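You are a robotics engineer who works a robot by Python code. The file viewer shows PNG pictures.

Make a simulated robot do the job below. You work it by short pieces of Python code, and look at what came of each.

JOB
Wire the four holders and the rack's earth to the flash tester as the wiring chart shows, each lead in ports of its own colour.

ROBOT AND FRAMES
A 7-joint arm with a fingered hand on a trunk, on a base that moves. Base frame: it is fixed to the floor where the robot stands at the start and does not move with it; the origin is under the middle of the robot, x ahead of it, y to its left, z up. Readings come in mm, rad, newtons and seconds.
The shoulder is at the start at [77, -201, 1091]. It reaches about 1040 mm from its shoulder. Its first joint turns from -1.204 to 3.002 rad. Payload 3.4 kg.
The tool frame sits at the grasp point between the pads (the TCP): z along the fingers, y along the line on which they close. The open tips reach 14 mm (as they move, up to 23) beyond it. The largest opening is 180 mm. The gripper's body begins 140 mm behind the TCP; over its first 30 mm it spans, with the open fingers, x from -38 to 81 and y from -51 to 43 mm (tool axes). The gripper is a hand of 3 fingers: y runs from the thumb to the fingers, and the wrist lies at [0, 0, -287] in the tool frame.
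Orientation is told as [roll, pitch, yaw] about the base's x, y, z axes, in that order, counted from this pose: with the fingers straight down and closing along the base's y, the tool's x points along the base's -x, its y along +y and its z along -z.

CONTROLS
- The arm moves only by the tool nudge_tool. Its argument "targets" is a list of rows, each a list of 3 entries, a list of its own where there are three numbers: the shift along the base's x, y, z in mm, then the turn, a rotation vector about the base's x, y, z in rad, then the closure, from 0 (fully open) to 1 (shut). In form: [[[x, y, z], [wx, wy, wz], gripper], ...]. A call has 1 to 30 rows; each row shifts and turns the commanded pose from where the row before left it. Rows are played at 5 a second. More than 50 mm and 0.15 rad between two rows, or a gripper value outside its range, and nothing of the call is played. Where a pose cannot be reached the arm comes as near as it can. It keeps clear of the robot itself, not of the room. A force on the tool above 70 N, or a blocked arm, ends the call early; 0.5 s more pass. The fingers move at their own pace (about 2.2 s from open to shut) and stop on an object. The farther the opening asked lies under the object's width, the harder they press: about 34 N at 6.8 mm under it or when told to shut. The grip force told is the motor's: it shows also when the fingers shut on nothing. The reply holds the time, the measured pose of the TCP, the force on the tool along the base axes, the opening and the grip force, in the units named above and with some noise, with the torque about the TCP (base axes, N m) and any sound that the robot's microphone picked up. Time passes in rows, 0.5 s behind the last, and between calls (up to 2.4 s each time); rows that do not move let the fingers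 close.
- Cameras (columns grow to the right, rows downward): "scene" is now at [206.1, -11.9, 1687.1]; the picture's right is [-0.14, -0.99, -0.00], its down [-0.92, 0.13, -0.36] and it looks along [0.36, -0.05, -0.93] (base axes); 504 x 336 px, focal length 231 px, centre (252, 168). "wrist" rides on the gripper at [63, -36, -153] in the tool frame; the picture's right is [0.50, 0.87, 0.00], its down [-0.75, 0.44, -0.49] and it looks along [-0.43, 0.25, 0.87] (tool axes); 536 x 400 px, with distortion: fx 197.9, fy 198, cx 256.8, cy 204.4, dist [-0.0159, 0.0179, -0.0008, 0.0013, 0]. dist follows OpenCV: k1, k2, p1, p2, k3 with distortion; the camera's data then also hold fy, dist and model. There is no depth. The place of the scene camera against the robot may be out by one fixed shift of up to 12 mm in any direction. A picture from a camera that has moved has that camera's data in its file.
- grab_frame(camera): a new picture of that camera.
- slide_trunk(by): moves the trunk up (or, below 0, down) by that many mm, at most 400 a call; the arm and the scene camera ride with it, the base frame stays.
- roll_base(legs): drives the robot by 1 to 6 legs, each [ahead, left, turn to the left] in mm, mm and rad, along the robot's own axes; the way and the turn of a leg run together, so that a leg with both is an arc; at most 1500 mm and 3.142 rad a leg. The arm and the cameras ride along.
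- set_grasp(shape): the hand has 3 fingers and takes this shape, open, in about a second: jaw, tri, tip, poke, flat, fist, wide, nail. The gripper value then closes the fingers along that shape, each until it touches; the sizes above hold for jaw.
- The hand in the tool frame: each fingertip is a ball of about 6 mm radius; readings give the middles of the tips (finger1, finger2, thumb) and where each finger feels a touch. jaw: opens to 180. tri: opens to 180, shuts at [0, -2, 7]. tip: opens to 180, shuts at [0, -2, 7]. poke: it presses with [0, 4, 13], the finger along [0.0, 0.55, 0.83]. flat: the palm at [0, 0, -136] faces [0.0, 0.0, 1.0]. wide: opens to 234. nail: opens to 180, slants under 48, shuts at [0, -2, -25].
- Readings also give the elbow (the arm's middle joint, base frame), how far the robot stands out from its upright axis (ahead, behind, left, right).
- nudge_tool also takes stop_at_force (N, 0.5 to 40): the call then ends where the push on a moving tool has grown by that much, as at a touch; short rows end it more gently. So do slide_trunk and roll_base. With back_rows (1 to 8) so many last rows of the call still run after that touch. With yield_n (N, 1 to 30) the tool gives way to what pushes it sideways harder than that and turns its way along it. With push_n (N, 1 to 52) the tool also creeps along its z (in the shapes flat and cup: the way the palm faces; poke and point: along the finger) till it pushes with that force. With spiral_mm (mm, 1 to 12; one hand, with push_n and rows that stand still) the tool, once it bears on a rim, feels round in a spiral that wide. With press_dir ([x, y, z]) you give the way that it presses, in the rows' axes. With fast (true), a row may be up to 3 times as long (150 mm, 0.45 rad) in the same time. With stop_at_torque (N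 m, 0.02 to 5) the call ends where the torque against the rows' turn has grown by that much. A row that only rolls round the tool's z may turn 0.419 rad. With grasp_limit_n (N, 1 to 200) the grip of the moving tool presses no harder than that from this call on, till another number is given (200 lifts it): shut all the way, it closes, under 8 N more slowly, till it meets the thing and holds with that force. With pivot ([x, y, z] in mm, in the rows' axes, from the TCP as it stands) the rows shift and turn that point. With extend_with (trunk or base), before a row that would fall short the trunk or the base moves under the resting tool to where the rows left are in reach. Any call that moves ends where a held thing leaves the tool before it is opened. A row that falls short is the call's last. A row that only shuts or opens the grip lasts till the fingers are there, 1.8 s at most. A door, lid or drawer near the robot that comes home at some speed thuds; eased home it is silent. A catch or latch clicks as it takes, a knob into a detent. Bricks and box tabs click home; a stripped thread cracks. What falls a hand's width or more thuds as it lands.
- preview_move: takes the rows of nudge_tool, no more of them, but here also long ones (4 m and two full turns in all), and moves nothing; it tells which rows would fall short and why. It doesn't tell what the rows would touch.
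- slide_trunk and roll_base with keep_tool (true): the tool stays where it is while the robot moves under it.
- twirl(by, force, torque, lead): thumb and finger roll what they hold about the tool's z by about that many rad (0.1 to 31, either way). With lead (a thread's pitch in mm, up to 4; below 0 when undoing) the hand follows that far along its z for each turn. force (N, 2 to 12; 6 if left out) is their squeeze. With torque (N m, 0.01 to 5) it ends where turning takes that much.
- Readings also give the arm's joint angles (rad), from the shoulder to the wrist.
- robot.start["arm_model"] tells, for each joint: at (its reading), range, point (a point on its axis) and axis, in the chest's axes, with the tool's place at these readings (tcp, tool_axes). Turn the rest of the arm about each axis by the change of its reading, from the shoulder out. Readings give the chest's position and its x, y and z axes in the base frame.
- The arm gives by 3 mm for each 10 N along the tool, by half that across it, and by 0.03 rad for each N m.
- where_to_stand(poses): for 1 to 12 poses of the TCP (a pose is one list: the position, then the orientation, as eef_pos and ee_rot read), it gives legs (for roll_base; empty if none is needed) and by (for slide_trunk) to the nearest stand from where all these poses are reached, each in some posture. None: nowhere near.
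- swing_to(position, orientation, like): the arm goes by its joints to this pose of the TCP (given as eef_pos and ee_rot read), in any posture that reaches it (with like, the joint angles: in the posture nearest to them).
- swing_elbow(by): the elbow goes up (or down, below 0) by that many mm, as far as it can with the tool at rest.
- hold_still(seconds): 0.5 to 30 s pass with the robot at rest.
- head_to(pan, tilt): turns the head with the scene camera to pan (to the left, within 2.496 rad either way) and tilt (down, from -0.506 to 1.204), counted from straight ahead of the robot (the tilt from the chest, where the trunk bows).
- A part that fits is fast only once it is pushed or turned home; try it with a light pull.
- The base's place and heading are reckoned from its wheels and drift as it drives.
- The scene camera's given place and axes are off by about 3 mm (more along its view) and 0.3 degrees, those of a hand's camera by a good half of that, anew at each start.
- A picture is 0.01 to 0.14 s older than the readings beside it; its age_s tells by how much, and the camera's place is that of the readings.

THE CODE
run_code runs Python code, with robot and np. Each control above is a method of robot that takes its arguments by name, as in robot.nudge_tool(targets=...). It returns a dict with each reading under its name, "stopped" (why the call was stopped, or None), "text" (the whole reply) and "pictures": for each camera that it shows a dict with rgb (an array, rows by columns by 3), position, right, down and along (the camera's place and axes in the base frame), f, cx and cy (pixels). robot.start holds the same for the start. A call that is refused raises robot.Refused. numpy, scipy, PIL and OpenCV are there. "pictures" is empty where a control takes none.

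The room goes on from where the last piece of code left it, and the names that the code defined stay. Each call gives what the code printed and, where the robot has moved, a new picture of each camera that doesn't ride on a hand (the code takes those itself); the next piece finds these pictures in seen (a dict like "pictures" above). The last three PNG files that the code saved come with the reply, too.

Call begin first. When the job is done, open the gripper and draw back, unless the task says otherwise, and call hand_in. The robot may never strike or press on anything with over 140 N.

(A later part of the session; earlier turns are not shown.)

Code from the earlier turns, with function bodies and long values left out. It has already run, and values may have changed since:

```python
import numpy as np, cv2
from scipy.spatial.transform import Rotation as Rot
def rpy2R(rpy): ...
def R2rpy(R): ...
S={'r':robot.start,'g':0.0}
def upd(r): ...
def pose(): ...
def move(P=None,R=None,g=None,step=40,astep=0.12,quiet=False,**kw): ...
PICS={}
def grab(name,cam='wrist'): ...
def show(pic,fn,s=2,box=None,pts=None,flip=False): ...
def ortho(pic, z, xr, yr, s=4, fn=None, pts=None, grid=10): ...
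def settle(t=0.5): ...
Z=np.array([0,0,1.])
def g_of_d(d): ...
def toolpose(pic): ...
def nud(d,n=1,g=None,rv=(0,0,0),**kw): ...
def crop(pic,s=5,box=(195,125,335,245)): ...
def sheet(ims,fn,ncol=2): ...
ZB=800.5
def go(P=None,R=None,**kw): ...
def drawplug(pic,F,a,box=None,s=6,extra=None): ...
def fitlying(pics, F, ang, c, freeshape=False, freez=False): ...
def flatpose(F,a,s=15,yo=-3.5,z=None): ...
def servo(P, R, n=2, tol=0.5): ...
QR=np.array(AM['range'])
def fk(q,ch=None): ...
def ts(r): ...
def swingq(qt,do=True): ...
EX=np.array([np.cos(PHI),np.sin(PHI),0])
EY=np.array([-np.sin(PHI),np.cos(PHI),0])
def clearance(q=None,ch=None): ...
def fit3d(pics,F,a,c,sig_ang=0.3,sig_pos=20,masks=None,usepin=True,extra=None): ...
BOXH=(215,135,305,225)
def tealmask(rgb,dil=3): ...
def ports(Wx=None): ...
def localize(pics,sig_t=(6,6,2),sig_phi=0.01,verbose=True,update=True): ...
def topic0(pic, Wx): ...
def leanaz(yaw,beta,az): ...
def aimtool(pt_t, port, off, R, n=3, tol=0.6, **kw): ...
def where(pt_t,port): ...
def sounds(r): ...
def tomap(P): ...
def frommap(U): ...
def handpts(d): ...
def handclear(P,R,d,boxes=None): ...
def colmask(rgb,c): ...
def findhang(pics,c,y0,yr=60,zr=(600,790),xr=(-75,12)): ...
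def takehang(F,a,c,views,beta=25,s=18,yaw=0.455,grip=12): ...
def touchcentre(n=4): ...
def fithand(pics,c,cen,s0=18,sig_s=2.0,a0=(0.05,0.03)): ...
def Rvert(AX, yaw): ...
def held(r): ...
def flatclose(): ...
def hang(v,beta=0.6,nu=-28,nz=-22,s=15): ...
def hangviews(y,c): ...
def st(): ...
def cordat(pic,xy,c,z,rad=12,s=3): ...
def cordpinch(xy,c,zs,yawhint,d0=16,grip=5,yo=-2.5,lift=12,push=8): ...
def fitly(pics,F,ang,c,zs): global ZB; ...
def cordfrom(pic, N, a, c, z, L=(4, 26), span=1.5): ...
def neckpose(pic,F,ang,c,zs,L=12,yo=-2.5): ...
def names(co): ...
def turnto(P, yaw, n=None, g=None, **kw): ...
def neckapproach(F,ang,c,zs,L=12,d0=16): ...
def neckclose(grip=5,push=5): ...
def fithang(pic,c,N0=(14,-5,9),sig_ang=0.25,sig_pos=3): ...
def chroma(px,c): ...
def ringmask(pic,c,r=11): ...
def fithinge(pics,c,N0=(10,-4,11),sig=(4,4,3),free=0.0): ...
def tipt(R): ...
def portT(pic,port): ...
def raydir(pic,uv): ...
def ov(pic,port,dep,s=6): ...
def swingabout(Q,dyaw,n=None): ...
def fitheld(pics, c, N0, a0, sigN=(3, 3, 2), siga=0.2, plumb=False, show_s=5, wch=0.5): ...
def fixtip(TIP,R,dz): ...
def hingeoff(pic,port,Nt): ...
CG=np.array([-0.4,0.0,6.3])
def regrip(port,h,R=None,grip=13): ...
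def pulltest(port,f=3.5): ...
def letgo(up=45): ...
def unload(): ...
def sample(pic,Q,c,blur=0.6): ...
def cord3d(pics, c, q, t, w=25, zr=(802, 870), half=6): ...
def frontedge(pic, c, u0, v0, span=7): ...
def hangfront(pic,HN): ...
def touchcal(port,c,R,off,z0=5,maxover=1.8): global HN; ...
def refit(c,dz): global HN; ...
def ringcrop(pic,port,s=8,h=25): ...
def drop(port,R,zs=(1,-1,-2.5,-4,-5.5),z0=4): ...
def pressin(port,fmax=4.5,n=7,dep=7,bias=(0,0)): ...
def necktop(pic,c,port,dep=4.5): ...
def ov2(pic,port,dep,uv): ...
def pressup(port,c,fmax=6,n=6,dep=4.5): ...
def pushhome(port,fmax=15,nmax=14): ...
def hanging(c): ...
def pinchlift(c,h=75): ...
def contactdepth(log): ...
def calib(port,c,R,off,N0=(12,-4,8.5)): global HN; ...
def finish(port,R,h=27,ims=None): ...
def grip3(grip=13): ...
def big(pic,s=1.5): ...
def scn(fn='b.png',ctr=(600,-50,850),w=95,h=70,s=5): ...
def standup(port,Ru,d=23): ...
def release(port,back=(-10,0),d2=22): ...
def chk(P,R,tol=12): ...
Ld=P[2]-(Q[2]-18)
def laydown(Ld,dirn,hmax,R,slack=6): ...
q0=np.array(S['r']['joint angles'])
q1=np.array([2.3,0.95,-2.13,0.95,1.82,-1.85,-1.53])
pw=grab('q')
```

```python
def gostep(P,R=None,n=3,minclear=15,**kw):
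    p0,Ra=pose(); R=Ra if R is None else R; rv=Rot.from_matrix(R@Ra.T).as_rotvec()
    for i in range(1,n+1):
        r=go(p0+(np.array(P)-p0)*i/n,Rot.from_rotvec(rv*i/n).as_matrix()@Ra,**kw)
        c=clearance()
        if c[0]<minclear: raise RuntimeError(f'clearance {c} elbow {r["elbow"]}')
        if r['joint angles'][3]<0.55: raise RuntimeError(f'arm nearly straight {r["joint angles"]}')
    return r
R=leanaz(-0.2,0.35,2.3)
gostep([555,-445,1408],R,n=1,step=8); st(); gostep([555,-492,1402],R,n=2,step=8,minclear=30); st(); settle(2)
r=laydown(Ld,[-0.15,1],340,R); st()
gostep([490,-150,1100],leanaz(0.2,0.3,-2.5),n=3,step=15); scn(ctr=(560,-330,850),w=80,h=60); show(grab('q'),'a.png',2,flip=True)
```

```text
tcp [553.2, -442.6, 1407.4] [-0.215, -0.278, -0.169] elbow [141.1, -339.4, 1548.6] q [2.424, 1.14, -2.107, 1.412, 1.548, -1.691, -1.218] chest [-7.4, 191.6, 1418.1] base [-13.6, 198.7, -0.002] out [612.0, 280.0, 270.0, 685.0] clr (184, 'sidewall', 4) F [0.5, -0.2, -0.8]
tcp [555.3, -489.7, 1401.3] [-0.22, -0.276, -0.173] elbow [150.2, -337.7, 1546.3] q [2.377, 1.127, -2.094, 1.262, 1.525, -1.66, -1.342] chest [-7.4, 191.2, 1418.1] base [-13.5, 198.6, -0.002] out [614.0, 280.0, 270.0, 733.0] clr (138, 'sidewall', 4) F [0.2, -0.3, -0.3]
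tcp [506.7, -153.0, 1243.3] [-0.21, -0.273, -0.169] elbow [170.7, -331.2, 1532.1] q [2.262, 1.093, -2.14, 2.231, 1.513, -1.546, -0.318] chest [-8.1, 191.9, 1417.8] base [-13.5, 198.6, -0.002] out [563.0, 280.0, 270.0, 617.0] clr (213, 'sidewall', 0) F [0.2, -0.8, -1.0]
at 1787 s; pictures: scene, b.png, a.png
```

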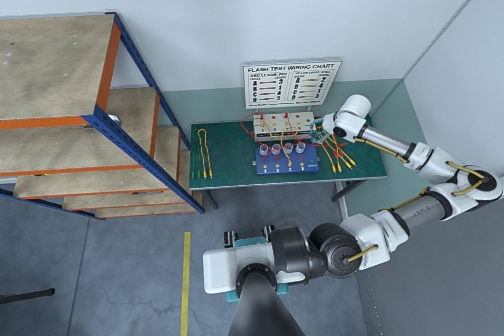

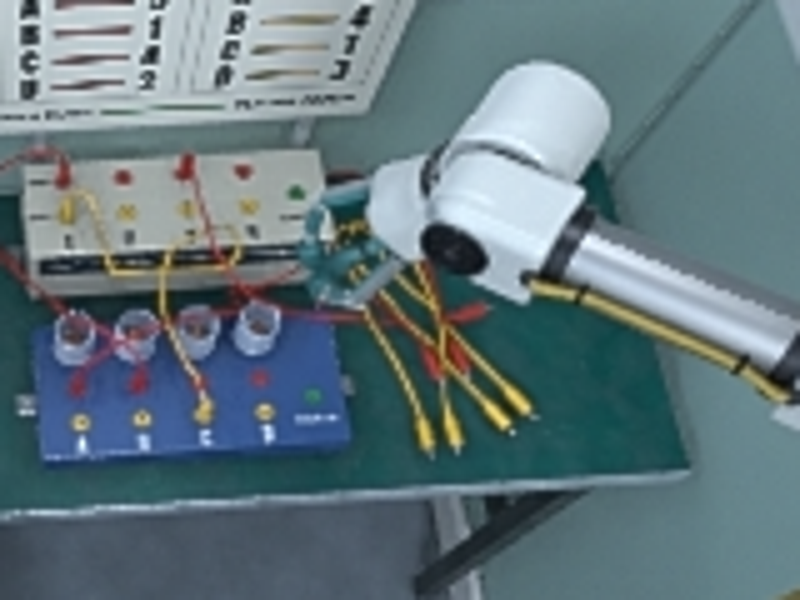

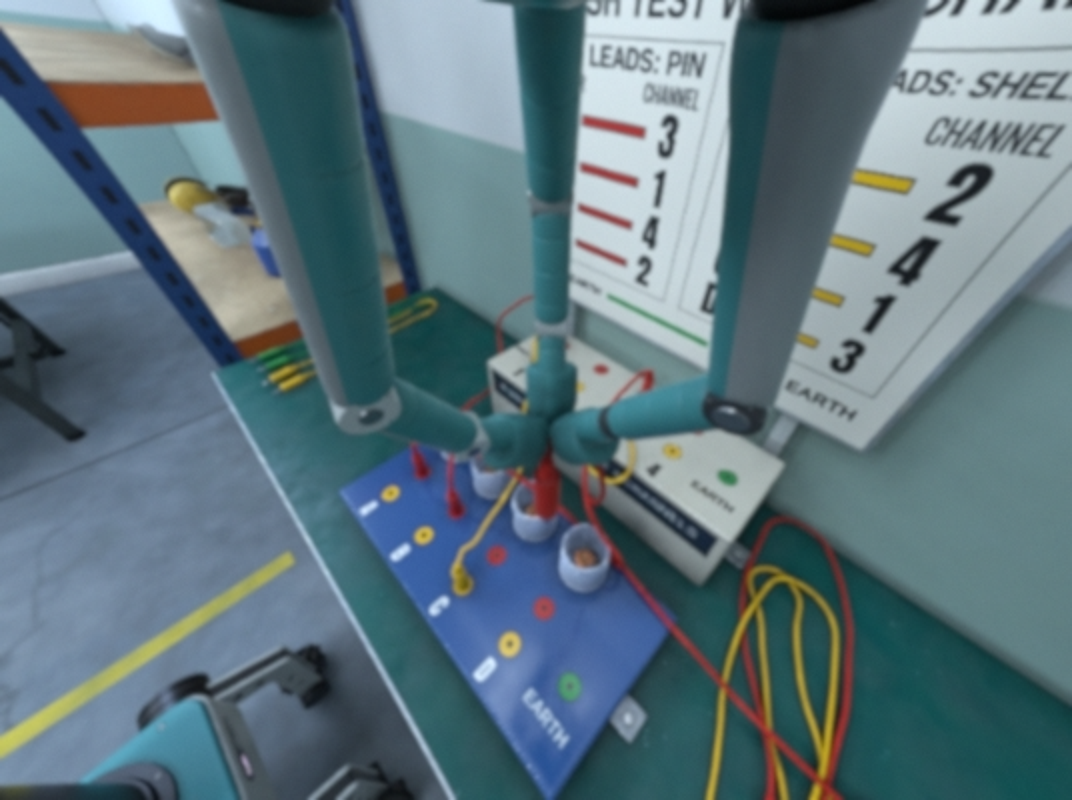

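```python
r=upd(robot.slide_trunk(by=-185,keep_tool=True)); st()
Rl=leanaz(0.2,0.35,0.2-2.62); localize([grab('q')]); T=ports()['Dr']; off=-EY*28-EX*10
HN=np.array([13,-5,8.5]); gostep(T+off+Z*(54+22)-Rl@HN,Rl,n=2,step=12,stop_at_force=3); st(); show(grab('q'),'b.png',2,flip=True); localize([PICS['q']])
ims=calib('Dr','r',Rl,off,N0=(13,-5,8.5))
r,d,pic,im2=drop('Dr',Rl); sheet(ims,'a.png',3); sheet(im2,'o.png',3); st()
```

```text
tcp [489.6, -153.1, 1100.3] [0.135, -0.266, 0.182] elbow [109.1, -375.5, 1294.3] q [2.32, 1.367, -1.932, 2.152, 1.829, -1.482, -0.99] chest [3.4, 193.6, 1232.6] base [-13.5, 198.6, -0.002] out [537.0, 280.0, 270.0, 655.0] clr (170, 'sidewall', 1) F [0.2, -0.6, 0.7]
ports [['Ay', 'By', 'Cr', 'Dy', 'Dr', '4y', 'Rg', 'Tg']] shift [-0.185 -2.825 -1.287 -0.002] rms px 0.04
tcp [492.1, -165.1, 924.7] [0.187, -0.304, 0.17] elbow [86.6, -380.8, 1243.6] q [1.976, 1.477, -2.058, 2.201, 1.525, -1.096, -1.054] chest [3.1, 193.5, 1232.5] base [-13.5, 198.6, -0.002] out [536.0, 280.0, 270.0, 663.0] clr (145, 'rack', 4) F [0.7, -0.3, 0.1]
ports [['Dy', 'Rg']] shift [0.216 1.857 1.057 0.003] rms px 0.05
hinge [14.8 -4.2  8.5] 0.51
model 261.6 137.5 seen [262.5 137.9]
[ 1.8 -0.1 -0.   0.2]
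[ 0.14 -0.11 -0.1   0.9 ]
[ 0.16 -0.12 -0.2   0.5 ]
[-1.14  0.24  0.4   0.3 ]
[-2.93  0.29  0.9   0.5 ]
contact at -0.79
hinge [14.9 -4.2  7.9] -> [14.8 -3.7  7.9] 0.5
[ 0.18 -0.08  3.34]
[-0.16  0.75  0.17] [-0.6, 0.1, -0.2]
[-0.08 -0.17 -0.27] [-0.5, -0.2, 0.2]
[-0.58 -1.04 -3.35] [0.1, -0.7, -0.1]
[-0.37  0.14 -3.65] [-0.1, -0.8, -0.2]
[-0.02  0.1  -5.91] [-0.4, -0.3, 0.9]
tcp [505.5, -137.1, 897.7] [0.188, -0.305, 0.17] elbow [115.0, -374.1, 1247.4] q [1.887, 1.391, -2.079, 2.187, 1.443, -0.998, -0.969] chest [2.9, 193.4, 1237.3] base [-13.5, 198.6, -0.002] out [550.0, 280.0, 270.0, 658.0] clr (113, 'rack', 4) F [-0.4, -0.3, 0.9]
at 1823 s; pictures: scene, b.png, a.png, o.png
```

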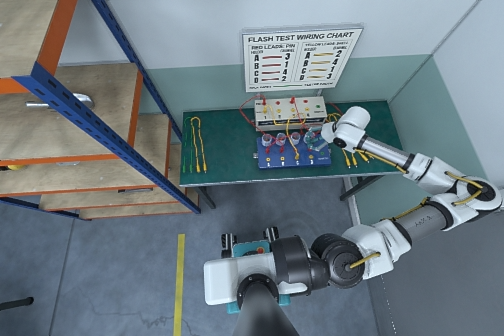

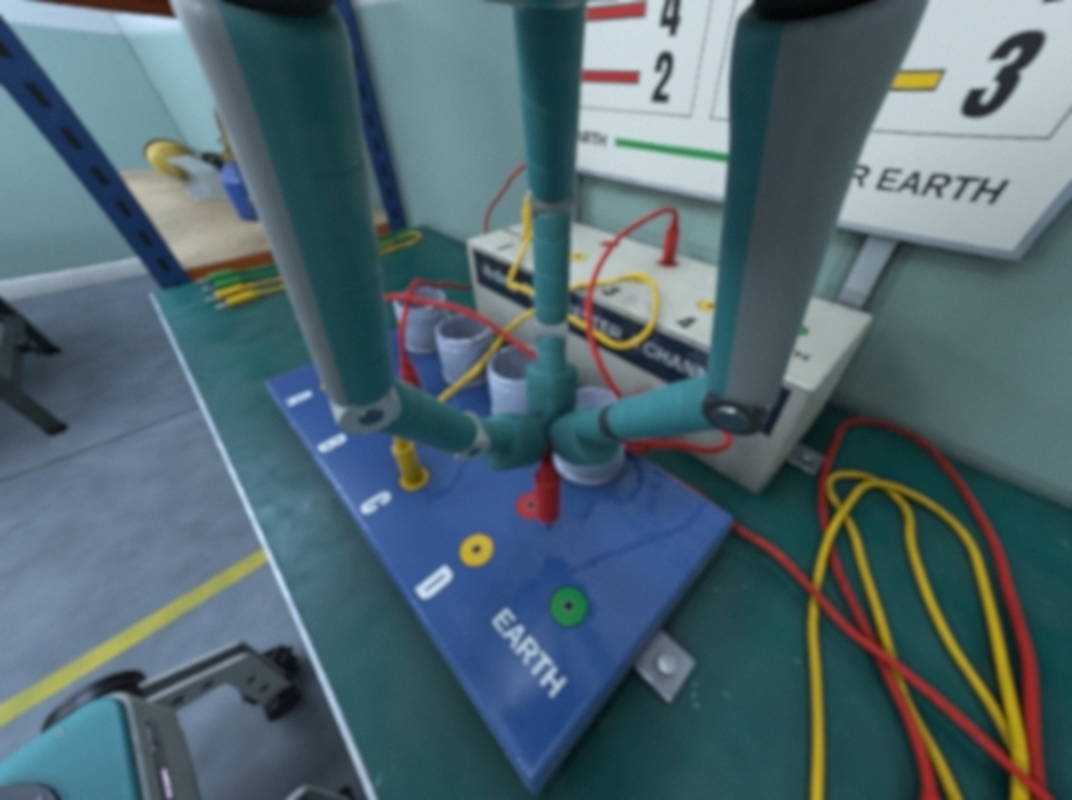

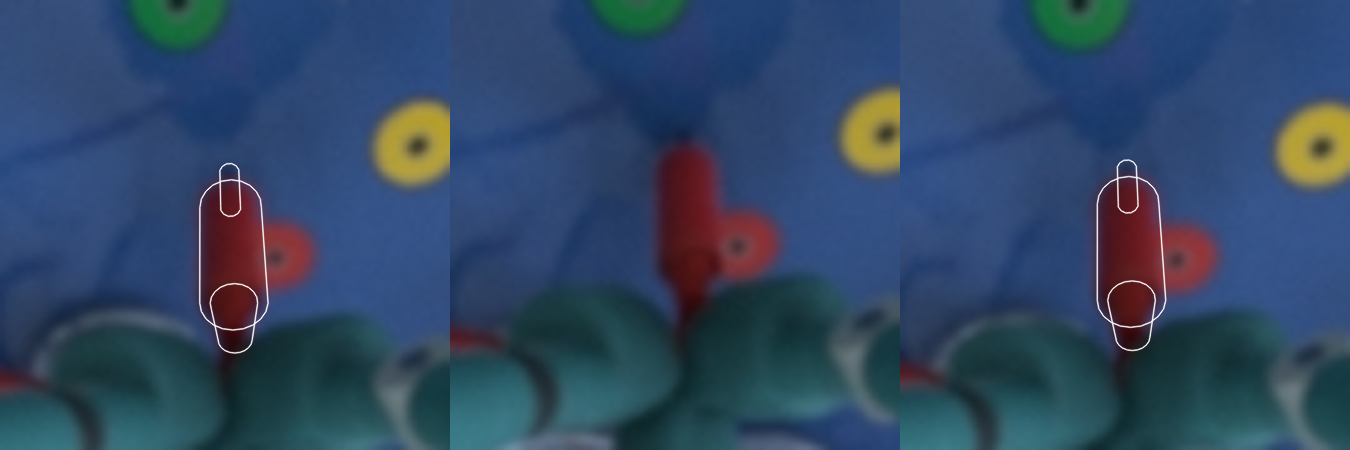

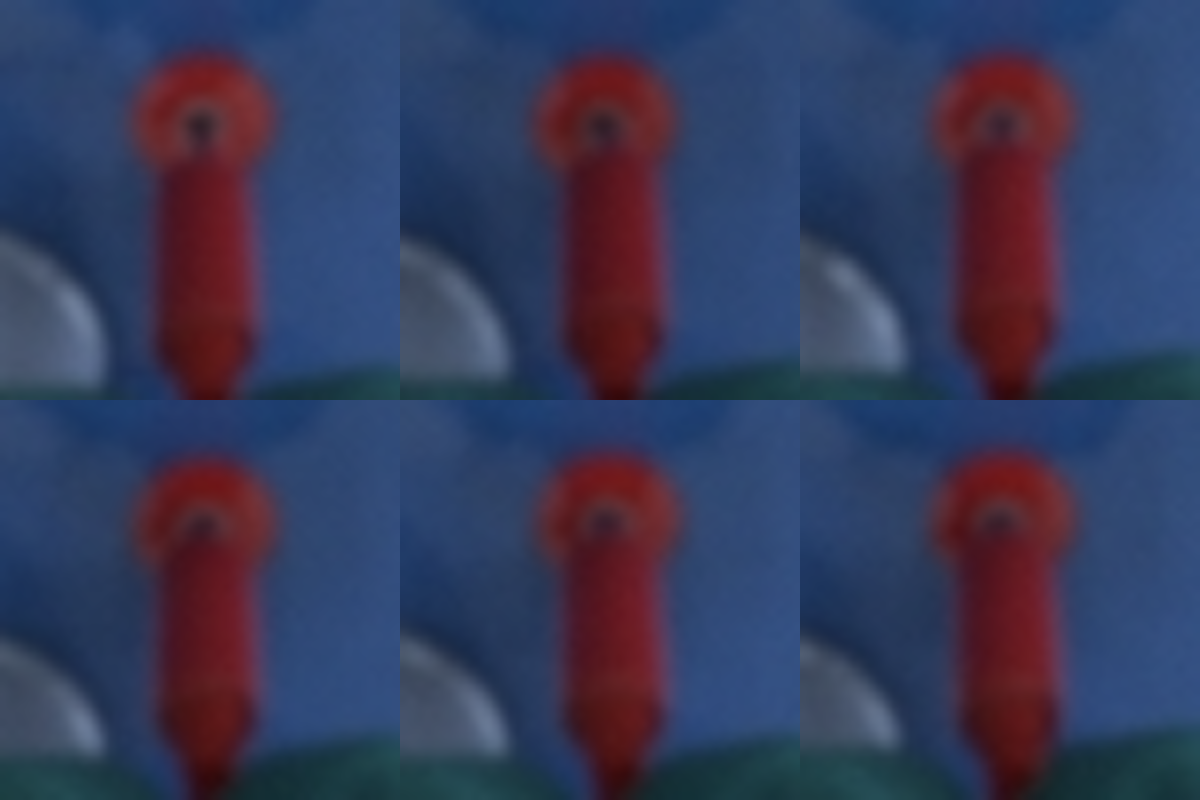

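```python
def press(port,c):
    r,d,pic,ims=pressin(port,n=3,dep=4,fmax=3)
    r,pic,im2=pressup(port,c,n=6,dep=4.5,fmax=4); r,pic,im3=pressup(port,c,n=4,dep=6,fmax=6.3)
    o,_=necktop(pic,c,port,6); return r,[ims[-1],im2[-1],im3[-1]],(r['force'][2]>4 and np.linalg.norm(o)<3.5)
r,ims,ok=press('Dr','r')
Ru=leanaz(0.455,0.04,np.pi)
if ok:
    pic,im2=standup('Dr',Ru,d=18); ims+=im2; show(pic,'a.png',2,flip=True)
sheet(ims,'o.png',3)
```

```text
[ 0.4  1.  -8.1] [0.2, -0.3, 1.7] None
[  0.2   0.4 -11. ] [-0.3, 0.0, 2.0] None
[  0.2   0.4 -12.1] [-0.2, -0.5, 2.6] None
0 off [1.3 0.9] h 54.4 [-0.2, -0.5, 2.6] None
1 off [-0.3  0. ] h 52.0 [-0.8, 0.4, 2.7] None
2 off [ 0.8 -0.9] h 49.0 [0.7, 0.1, 2.4] [[6.9, 0.9, 7.8], None, None]
3 off [ 0.7 -0.8] h 47.8 [-0.5, -0.1, 2.8] [[5.7, 1.4, 7.1], None, None]
4 off [0.6 0. ] h 46.6 [0.4, 1.0, 3.8] [[6.7, 1.9, 7.1], None, None]
5 off [0.5 0.8] h 44.7 [-0.2, 0.3, 5.1] [[6.0, 3.3, 5.9], None, [2.2, -1.9, 5.9]]
0 off [1.7 1.9] h 44.7 [-0.2, 0.3, 5.1] [[6.0, 3.3, 5.9], None, [2.2, -1.9, 5.9]]
1 off [-3.2 -0.5] h 42.6 [0.1, -0.2, 3.1] [[6.2, 3.0, 5.8], None, [1.7, -2.3, 6.5]]
2 off [-0.3 -0.4] h 42.0 [-1.2, 0.0, 3.0] [[5.8, 2.7, 6.2], None, [1.0, -2.4, 5.8]]
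3 off [-1.1 -0.4] h 40.6 [-0.7, -0.6, 5.0] [[6.2, 3.5, 5.5], None, [1.6, -2.5, 5.8]]
4 off [-0.1  0.5] h 39.4 [0.2, -0.2, 7.6] [[5.2, 2.7, 4.3], None, [1.7, -2.2, 6.0]]
[0.4, -0.6, 0.5] None
at 1846 s; pictures: scene, a.png, o.png
```

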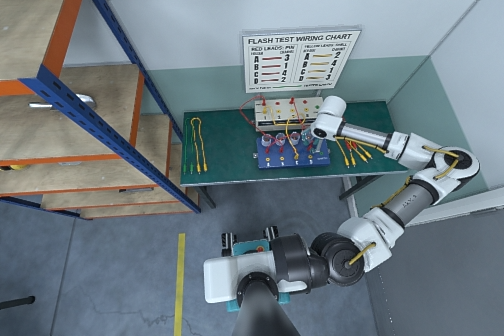

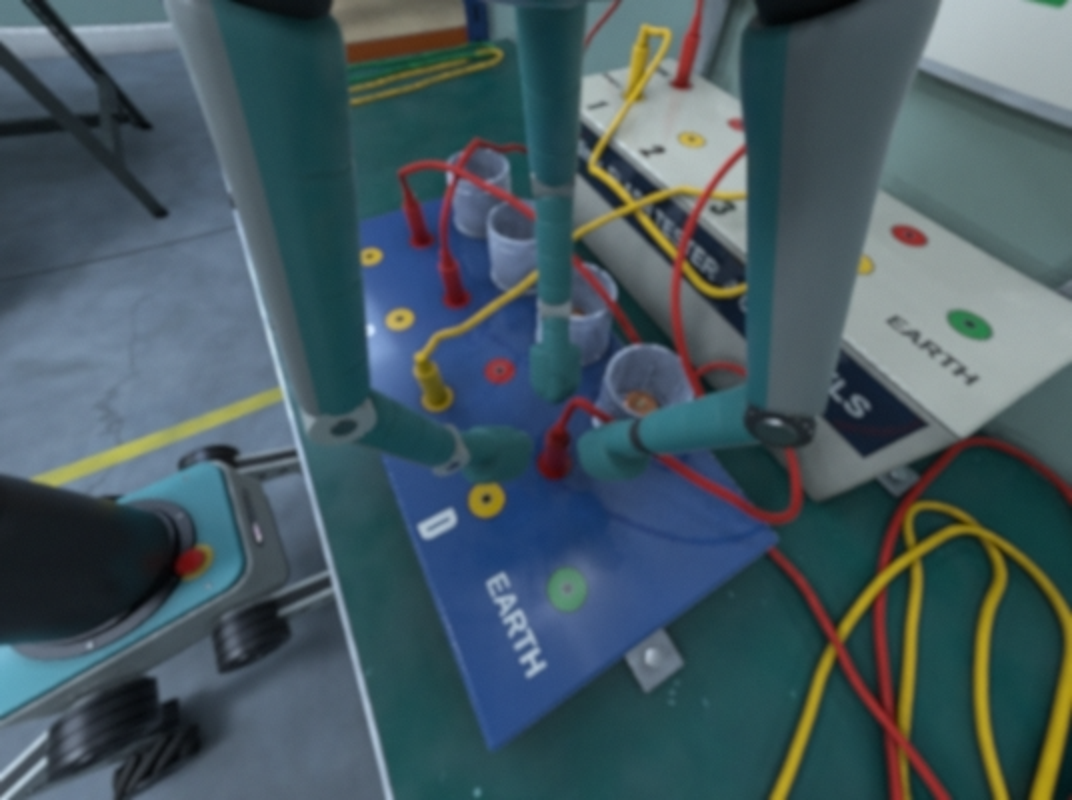

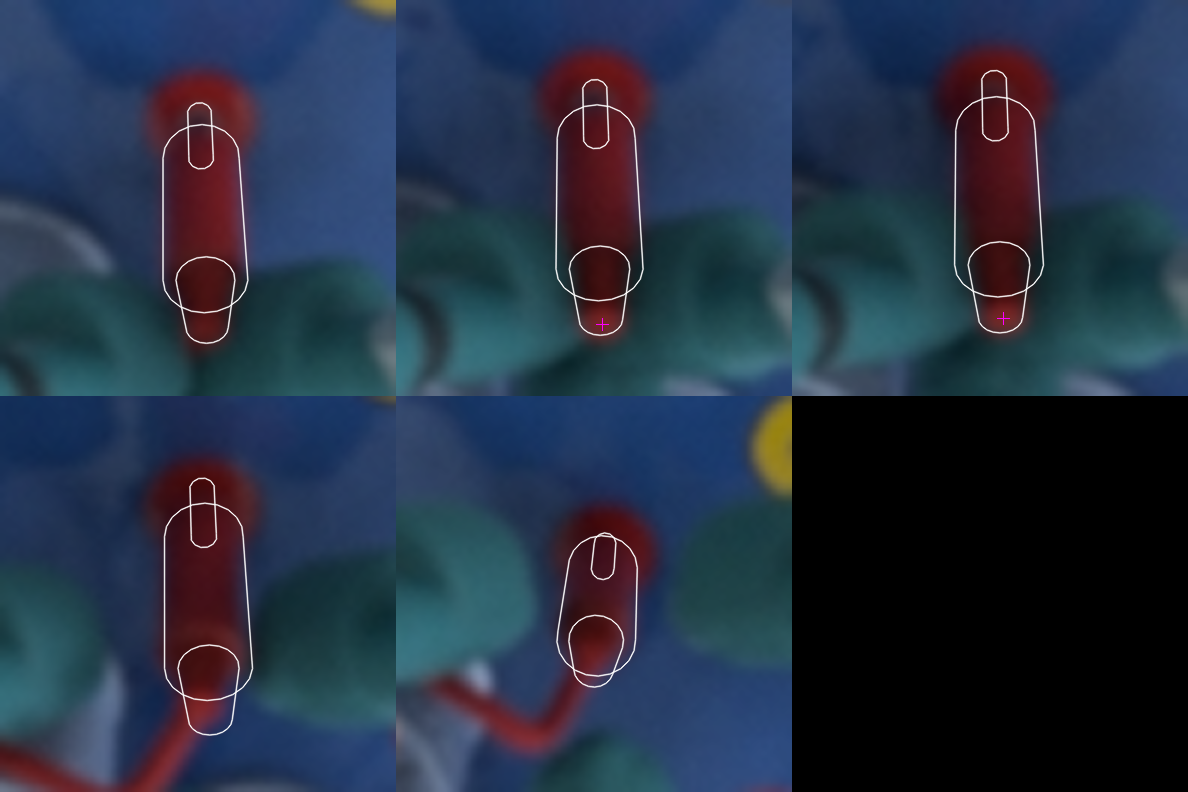

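```python
def pushhome(port,fmax=15,nmax=14):
    global SNAP
    r=settle(0.6); d0,pic=where(CG,port); print('start',d0.round(1),r['force']); SNAP=False; log=[]
    for i in range(nmax):
        f=np.array(r['force']); sh=np.clip(f[:2]*0.5,-1.5,1.5)*(np.abs(f[:2])>0.7)
        r=nud([*sh,-2.5],3,stop_at_force=7); snd=sounds(r); r=settle(0.6); snd+=sounds(r); d,pic=where(CG,port); log.append(f"{d[2]:.1f}/{r['force'][2]}{'*' if snd else ''}"); SNAP|=any('snap' in s_ for s_ in snd)
        if r['force'][2]>fmax or np.hypot(*r['force'][:2])>5 or d[2]<12: break
    print(' '.join(log),'snap',SNAP,'side',r['force'][:2],d[:2].round(1)); return r,d0,d,pic
SNAP=False; ok,ims=finish('Dr',Ru,h=27)
if ok and SNAP:
    r=release('Dr',d2=20); ims.append(crop(grab('q'),5,(220,130,300,210)))
    if not r['stopped']:
        gostep([500,-250,990],rpy2R([0,0,0.7]),n=1,g=g_of_d(40)); gostep([540,-400,910],rpy2R([0,0,1.0]),n=2,minclear=30); st()
        p=grab('R'); ortho(p,ZB+5,(380,740),(-600,-240),2.6,'a.png',grid=20); show(p,'b.png',2,flip=True)
sheet(ims,'o.png',4)
```

```text
[-0.  -0.4 -0.6] [0.8, 0.4, 0.0]
F [0.0, 0.4, 1.0] w 8.5 gf 13.0 tips [[9, 5, 7], [-8, 5, 7], [1, -8, 6]] touch [[5.4, 3.1, 7.0], [-5.9, 3.4, 7.2], [-0.1, -6.3, 5.7]] 
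start [ 0.2 -0.2 25.7] [-0.1, 0.2, -0.6]
25.6/2.5 25.0/7.4 23.7/10.0 19.8/8.7* 18.9/10.6 18.5/15.0 17.8/18.1 snap True side [-1.1, -1.0] [0.9 0.8]
[-0.2, -1.0, -0.1] 
[-0.1, -0.5, 0.7] 
[0.1, 0.8, -0.1] 
tcp [542.0, -399.8, 910.6] [-0.001, -0.002, 1.0] elbow [174.8, -356.0, 1248.2] q [1.766, 1.237, -1.859, 1.424, 1.635, -1.433, -2.4] chest [3.5, 191.3, 1233.5] base [-13.4, 198.6, -0.002] out [629.0, 280.0, 270.0, 698.0] clr (167, 'chart', 3) F [0.0, 0.2, -0.1]
at 1875 s; pictures: scene, a.png, b.png, o.png
```

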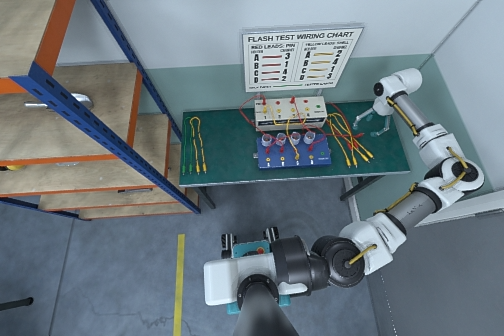

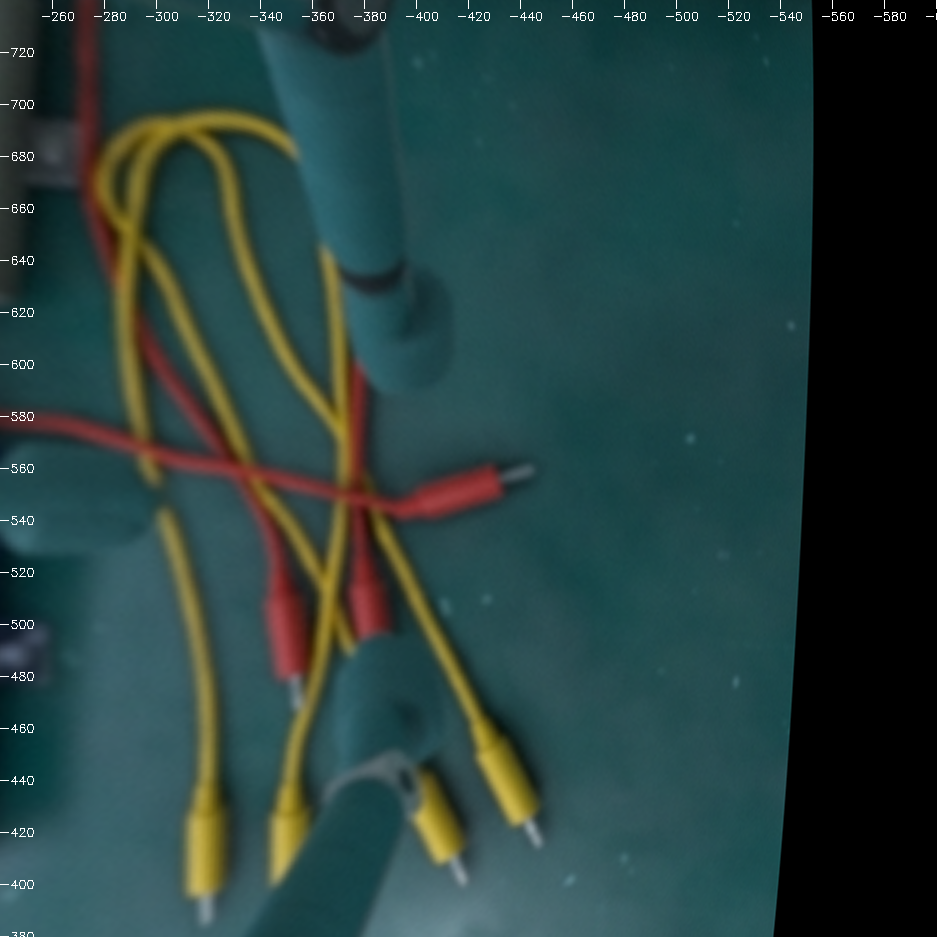

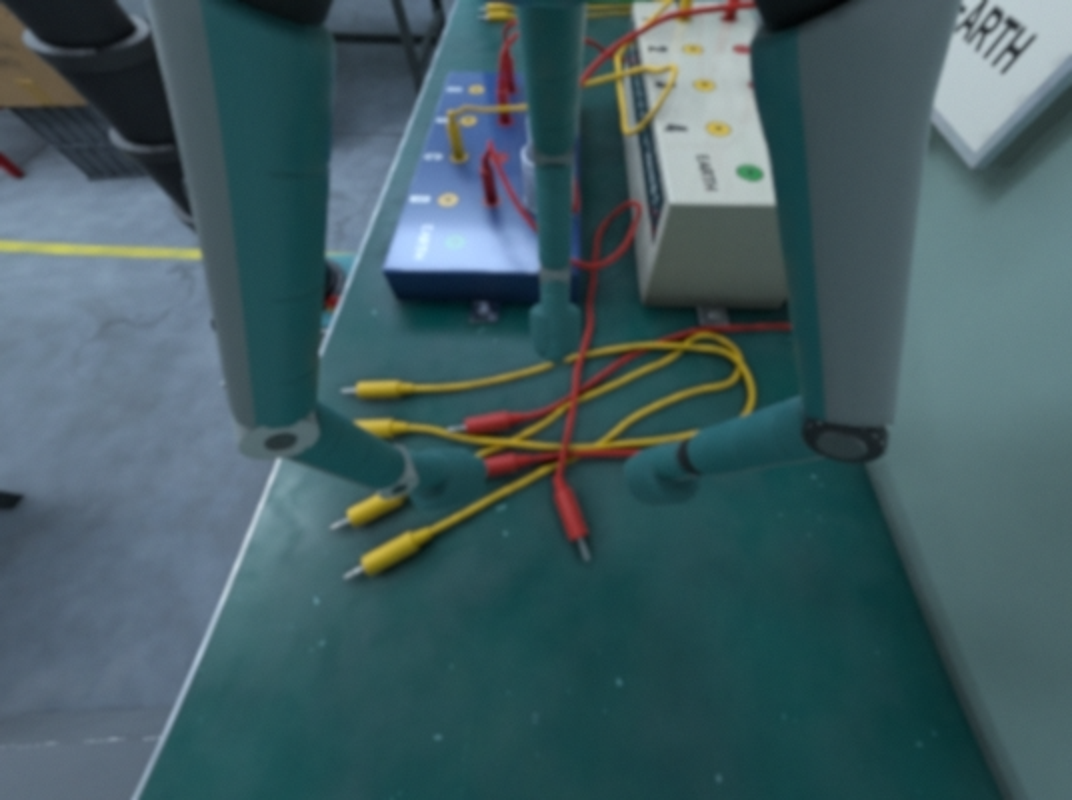

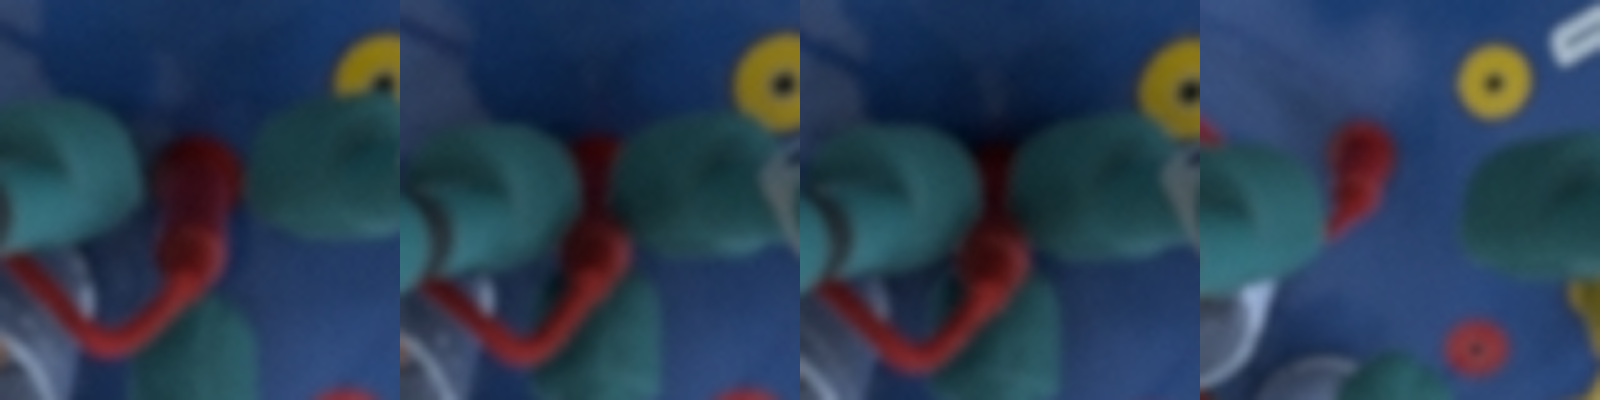

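```python
gostep([540,-430,900],rpy2R([0,0,0.0]),n=2,g=g_of_d(45)); p2=grab('R2')
gostep([548,-425,885],rpy2R([0,0,-1.3]),n=2,g=g_of_d(45)); p3=grab('R3'); st()
F,a,e=fit3d([p,p2,p3],[555,-433,807],[np.cos(-1.3),np.sin(-1.3),-0.1],'r',masks=[~tealmask(v_['rgb'],1) for v_ in (p,p2,p3)]); print(F,a,e,F-40*a)
sheet([drawplug(v_,F,a,s=5) for v_ in (p,p2,p3)],'o.png',3)
```

```text
tcp [546.9, -427.0, 885.5] [-0.002, 0.006, -1.299] elbow [187.5, -346.5, 1242.4] q [1.677, 1.192, -1.841, 1.278, 1.656, -1.379, -0.199] chest [2.8, 192.6, 1240.4] base [-13.5, 198.6, -0.002] out [625.0, 280.0, 270.0, 688.0] clr (152, 'sidewall', 3) F [-0.2, 0.1, -0.1]
[ 555.118 -429.385  806.896] [ 0.269 -0.963  0.02 ] 0.4028386622864104 [ 544.378 -390.862  806.097]
at 1882 s; pictures: scene, o.png
```

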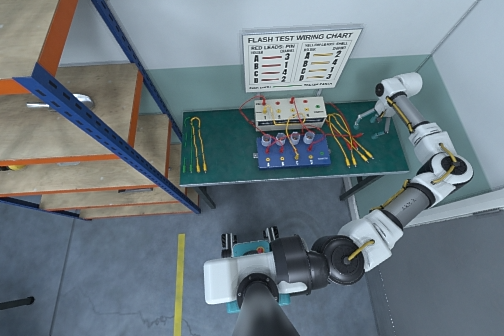

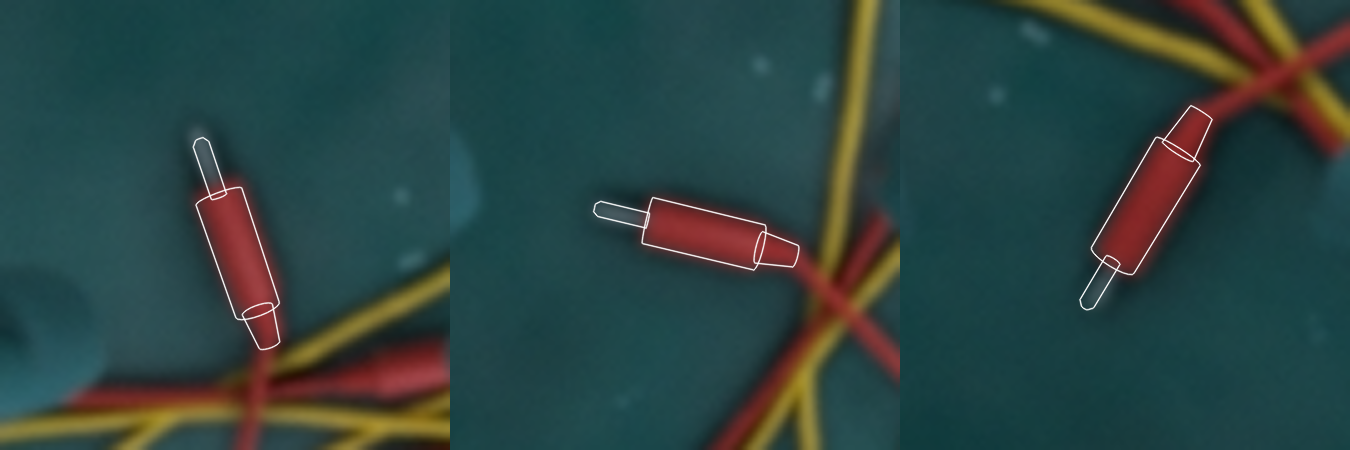

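```python
def flatdown(F,a,rev=False,s=15):
    P,R=flatpose(F-30*a,-a,30-s) if rev else flatpose(F,a,s)
    move(P+[0,0,30],R,g=g_of_d(22),quiet=True); nud([0,0,-12],2,g=g_of_d(19)); pic=servo(P+[0,0,6],R,n=3)
    r=nud([0,0,-12],12,stop_at_force=3); pic=grab('q'); print('err',toolpose(pic)[0]-P,r['force']); return cv2.resize(drawplug(pic,F,a),(450,450))
F,a,x,e=fitlying([p3],F,-1.3,'r'); ims=[flatdown(F,a,rev=True)]
r,im2=flatclose(); ims+=im2
if held(r):
    h=-2.0; Nn=np.array([512,-445,0]); Pn=Nn+25*np.array([np.cos(h),np.sin(h),0]); Pn[2]=pose()[0][2]
    r=turnto(Pn,h,n=14,stop_at_force=2.5); ts(r); ims.append(crop(grab('q'),5,BOXH)); st()
    r=nud([0,0,-12],12,stop_at_force=2); nud([0,0,1],2,g=g_of_d(17)); nud([0,10,60],3,g=g_of_d(30))
    p=grab('R'); ortho(p,ZB+5,(380,660),(-560,-280),3,'a.png',grid=20)
sheet(ims,'o.png',4)
```

```text
err [ 2.597  0.835 -1.172] [-0.1, 0.1, 0.4]
F [-1.0, -1.3, 1.6] w 14.1 gf 2.8 tips [[8, 6, 7], [-8, 6, 6], [0, -16, 8]] touch [[7.8, 1.8, 6.9], [-9.3, 0.7, 8.4], [0.1, -12.2, 9.5]] 
F [-0.5, -0.8, 0.2] w 12.8 gf 2.9 tips [[8, 6, 7], [-7, 6, 7], [0, -16, 8]] touch [[8.2, 0.4, 6.5], [-7.9, 1.0, 6.9], [-0.3, -10.0, 7.3]] 
F [-0.4, 0.1, 0.0] w 13.1 gf 3.3 tips [[8, 6, 8], [-7, 5, 6], [0, -16, 8]] touch [[8.2, 1.2, 8.5], [-7.2, 1.4, 7.8], [-0.1, -11.0, 8.5]] 
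tcp [502.0, -467.0, 822.0] [0.001, 0.001, -2.001] elbow [161.9, -361.7, 1217.5] q [1.585, 1.276, -1.859, 1.288, 1.649, -1.264, 0.428] chest [4.5, 191.0, 1232.8] base [-13.4, 198.6, -0.002] out [573.0, 280.0, 270.0, 730.0] clr (108, 'sidewall', 3) F [-0.4, 0.1, 0.0]
at 1901 s; pictures: scene, a.png, o.png
```

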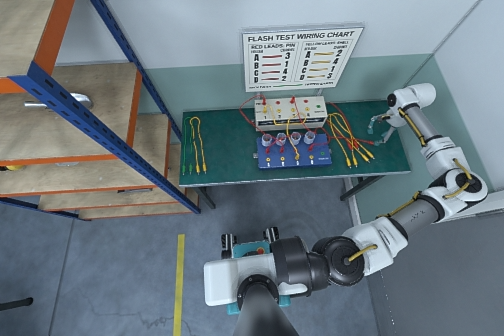

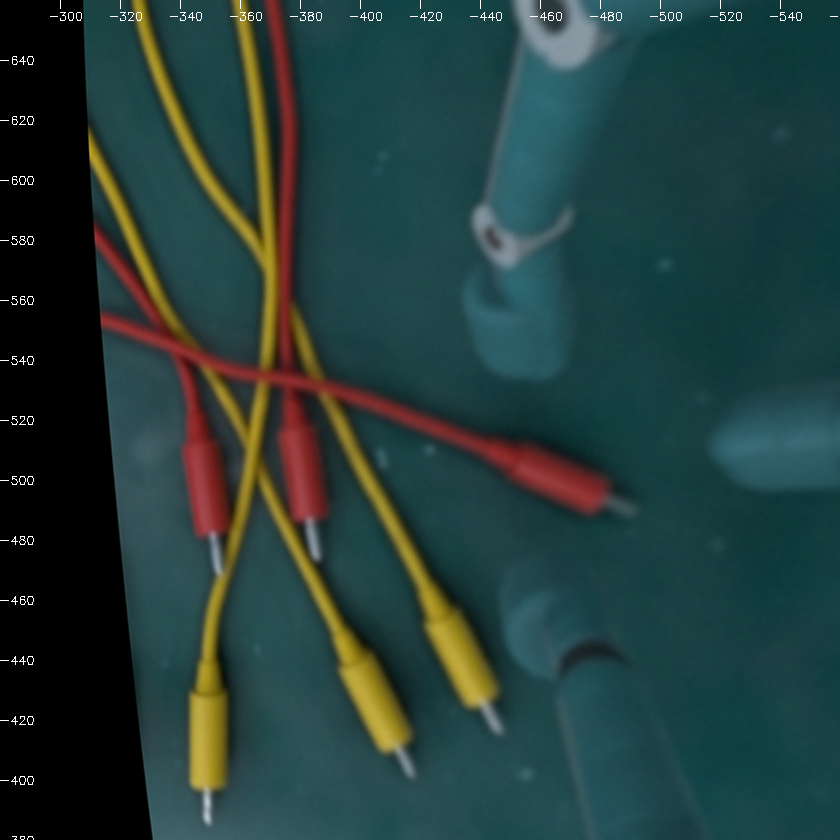

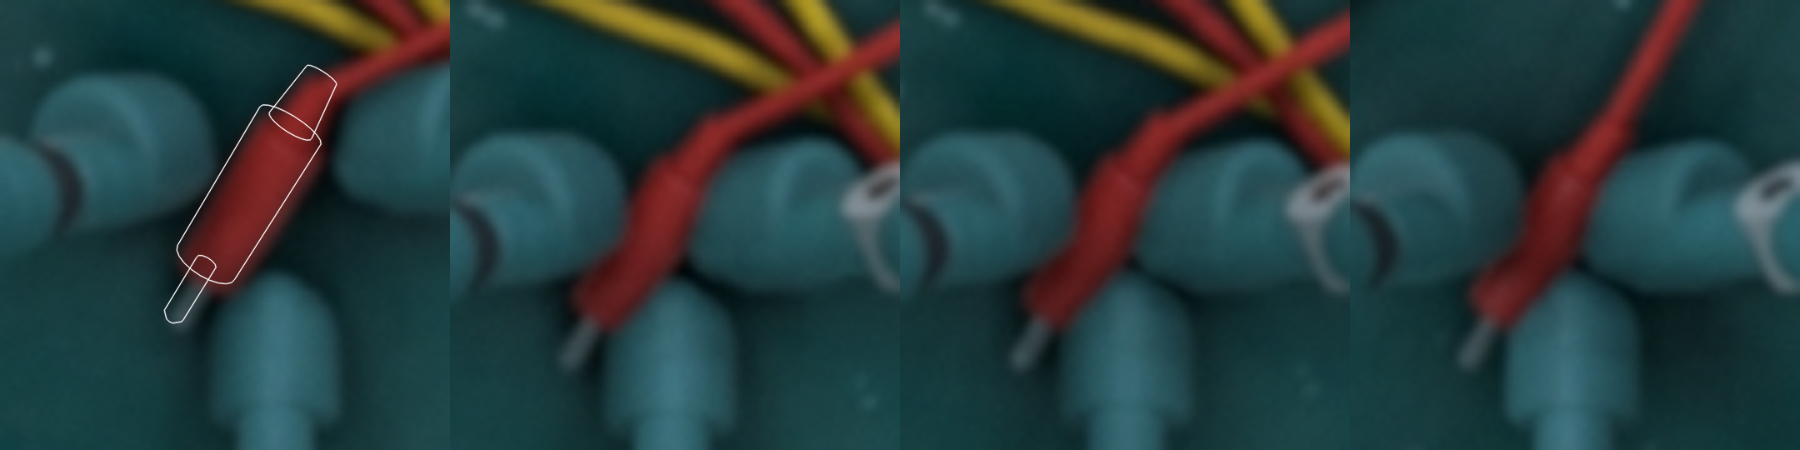

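```python
import inspect
st()
```

```text
tcp [502.2, -456.9, 876.0] [0.001, 0.001, -2.001] elbow [146.9, -365.9, 1227.1] q [1.655, 1.319, -1.796, 1.37, 1.613, -1.389, 0.473] chest [4.5, 191.0, 1232.8] base [-13.5, 198.6, -0.002] out [582.0, 280.0, 270.0, 731.0] clr (118, 'sidewall', 3) F [-1.1, 0.2, -0.5]
at 1901 s; pictures: none, as the robot has not moved
```

```python
pic=grab('s','scene'); show(pic,'a.png',3)
pic=grab('w'); show(pic,'b.png',2)
```

```text
at 1901 s; pictures: a.png, b.png
```

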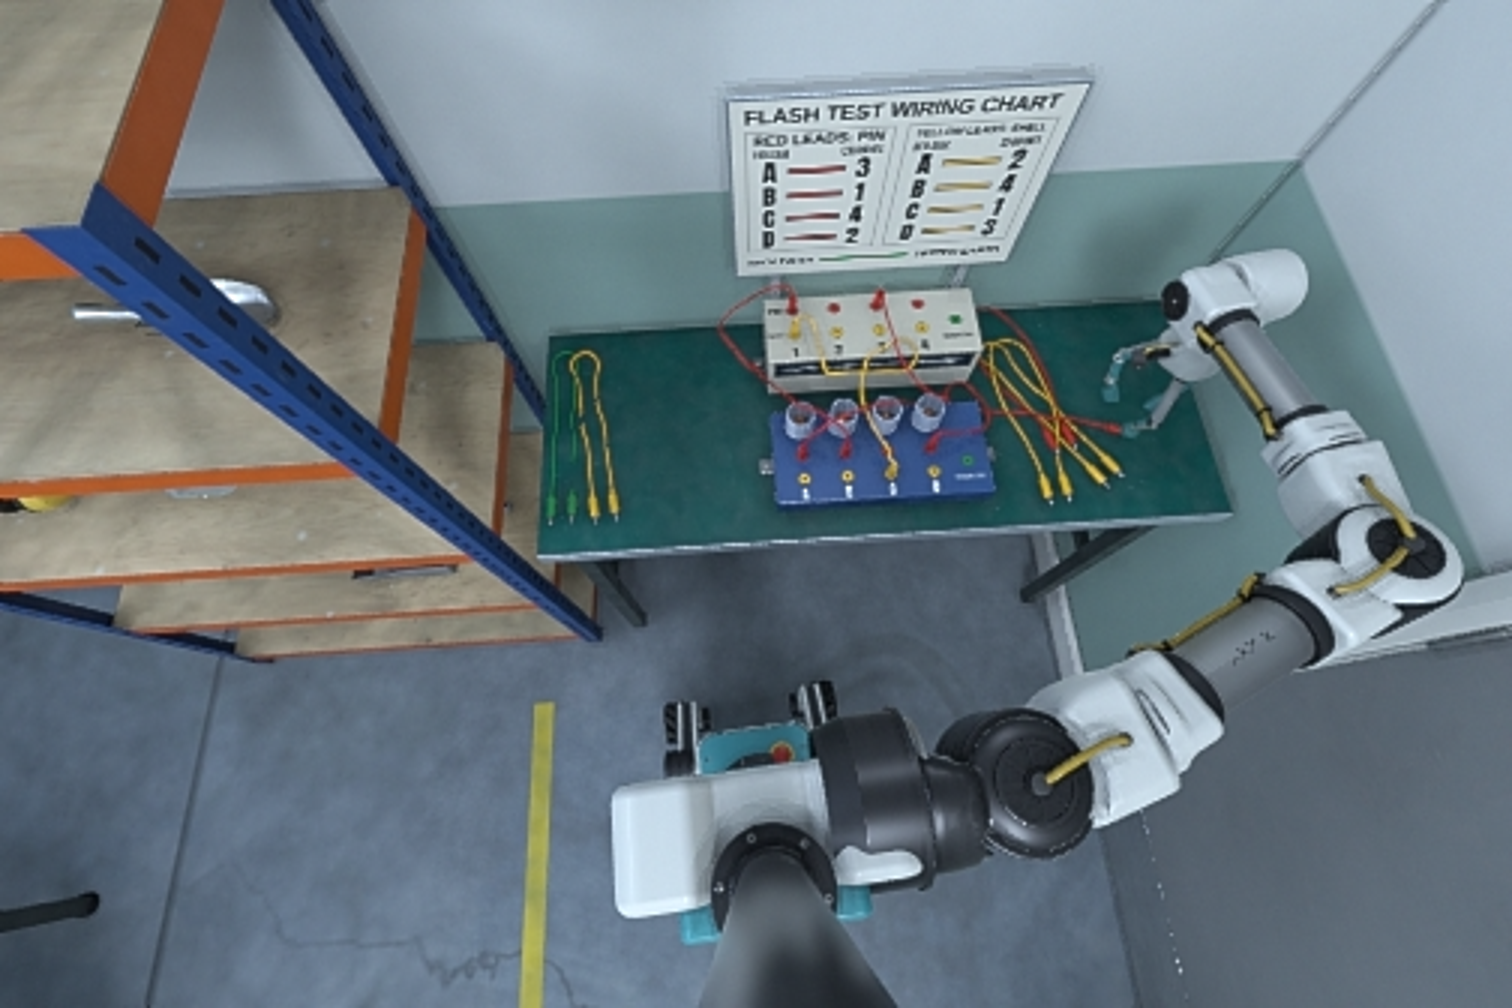

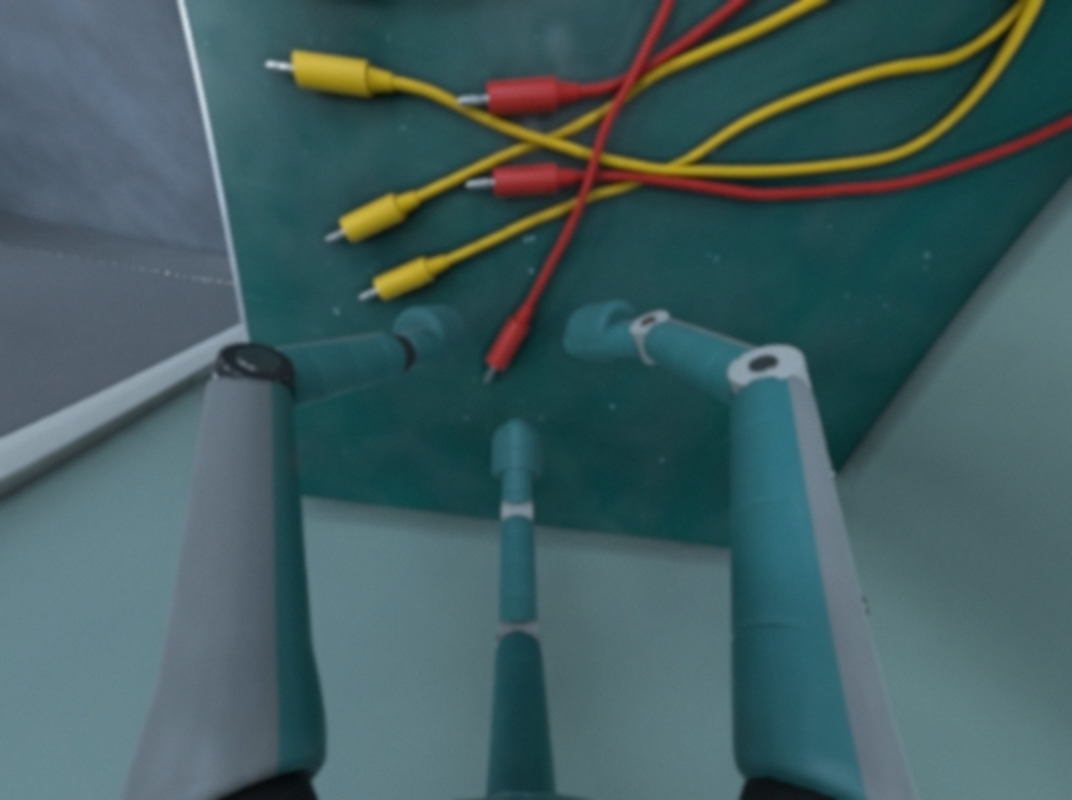

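```python
r=turnto([505,-450,885],-0.4); st()
r=turnto([505,-450,880],1.25); st()
pic=grab('w'); show(pic,'b.png',2)
```

```text
tcp [505.1, -452.4, 884.1] [-0.003, 0.005, -0.401] elbow [146.3, -364.4, 1234.4] q [1.66, 1.314, -1.782, 1.381, 1.607, -1.412, -1.11] chest [4.5, 191.0, 1233.3] base [-13.5, 198.6, -0.002] out [595.0, 280.0, 270.0, 725.0] clr (125, 'sidewall', 3) F [0.2, -0.3, -0.2]
tcp [504.0, -449.9, 880.4] [0.003, 0.0, 1.245] elbow [147.7, -368.0, 1230.3] q [1.642, 1.314, -1.77, 1.386, 1.604, -1.405, -2.751] chest [4.7, 191.4, 1234.3] base [-13.4, 198.6, -0.002] out [596.0, 280.0, 270.0, 745.0] clr (128, 'sidewall', 3) F [0.4, -0.2, 0.1]
at 1907 s; pictures: scene, b.png
```

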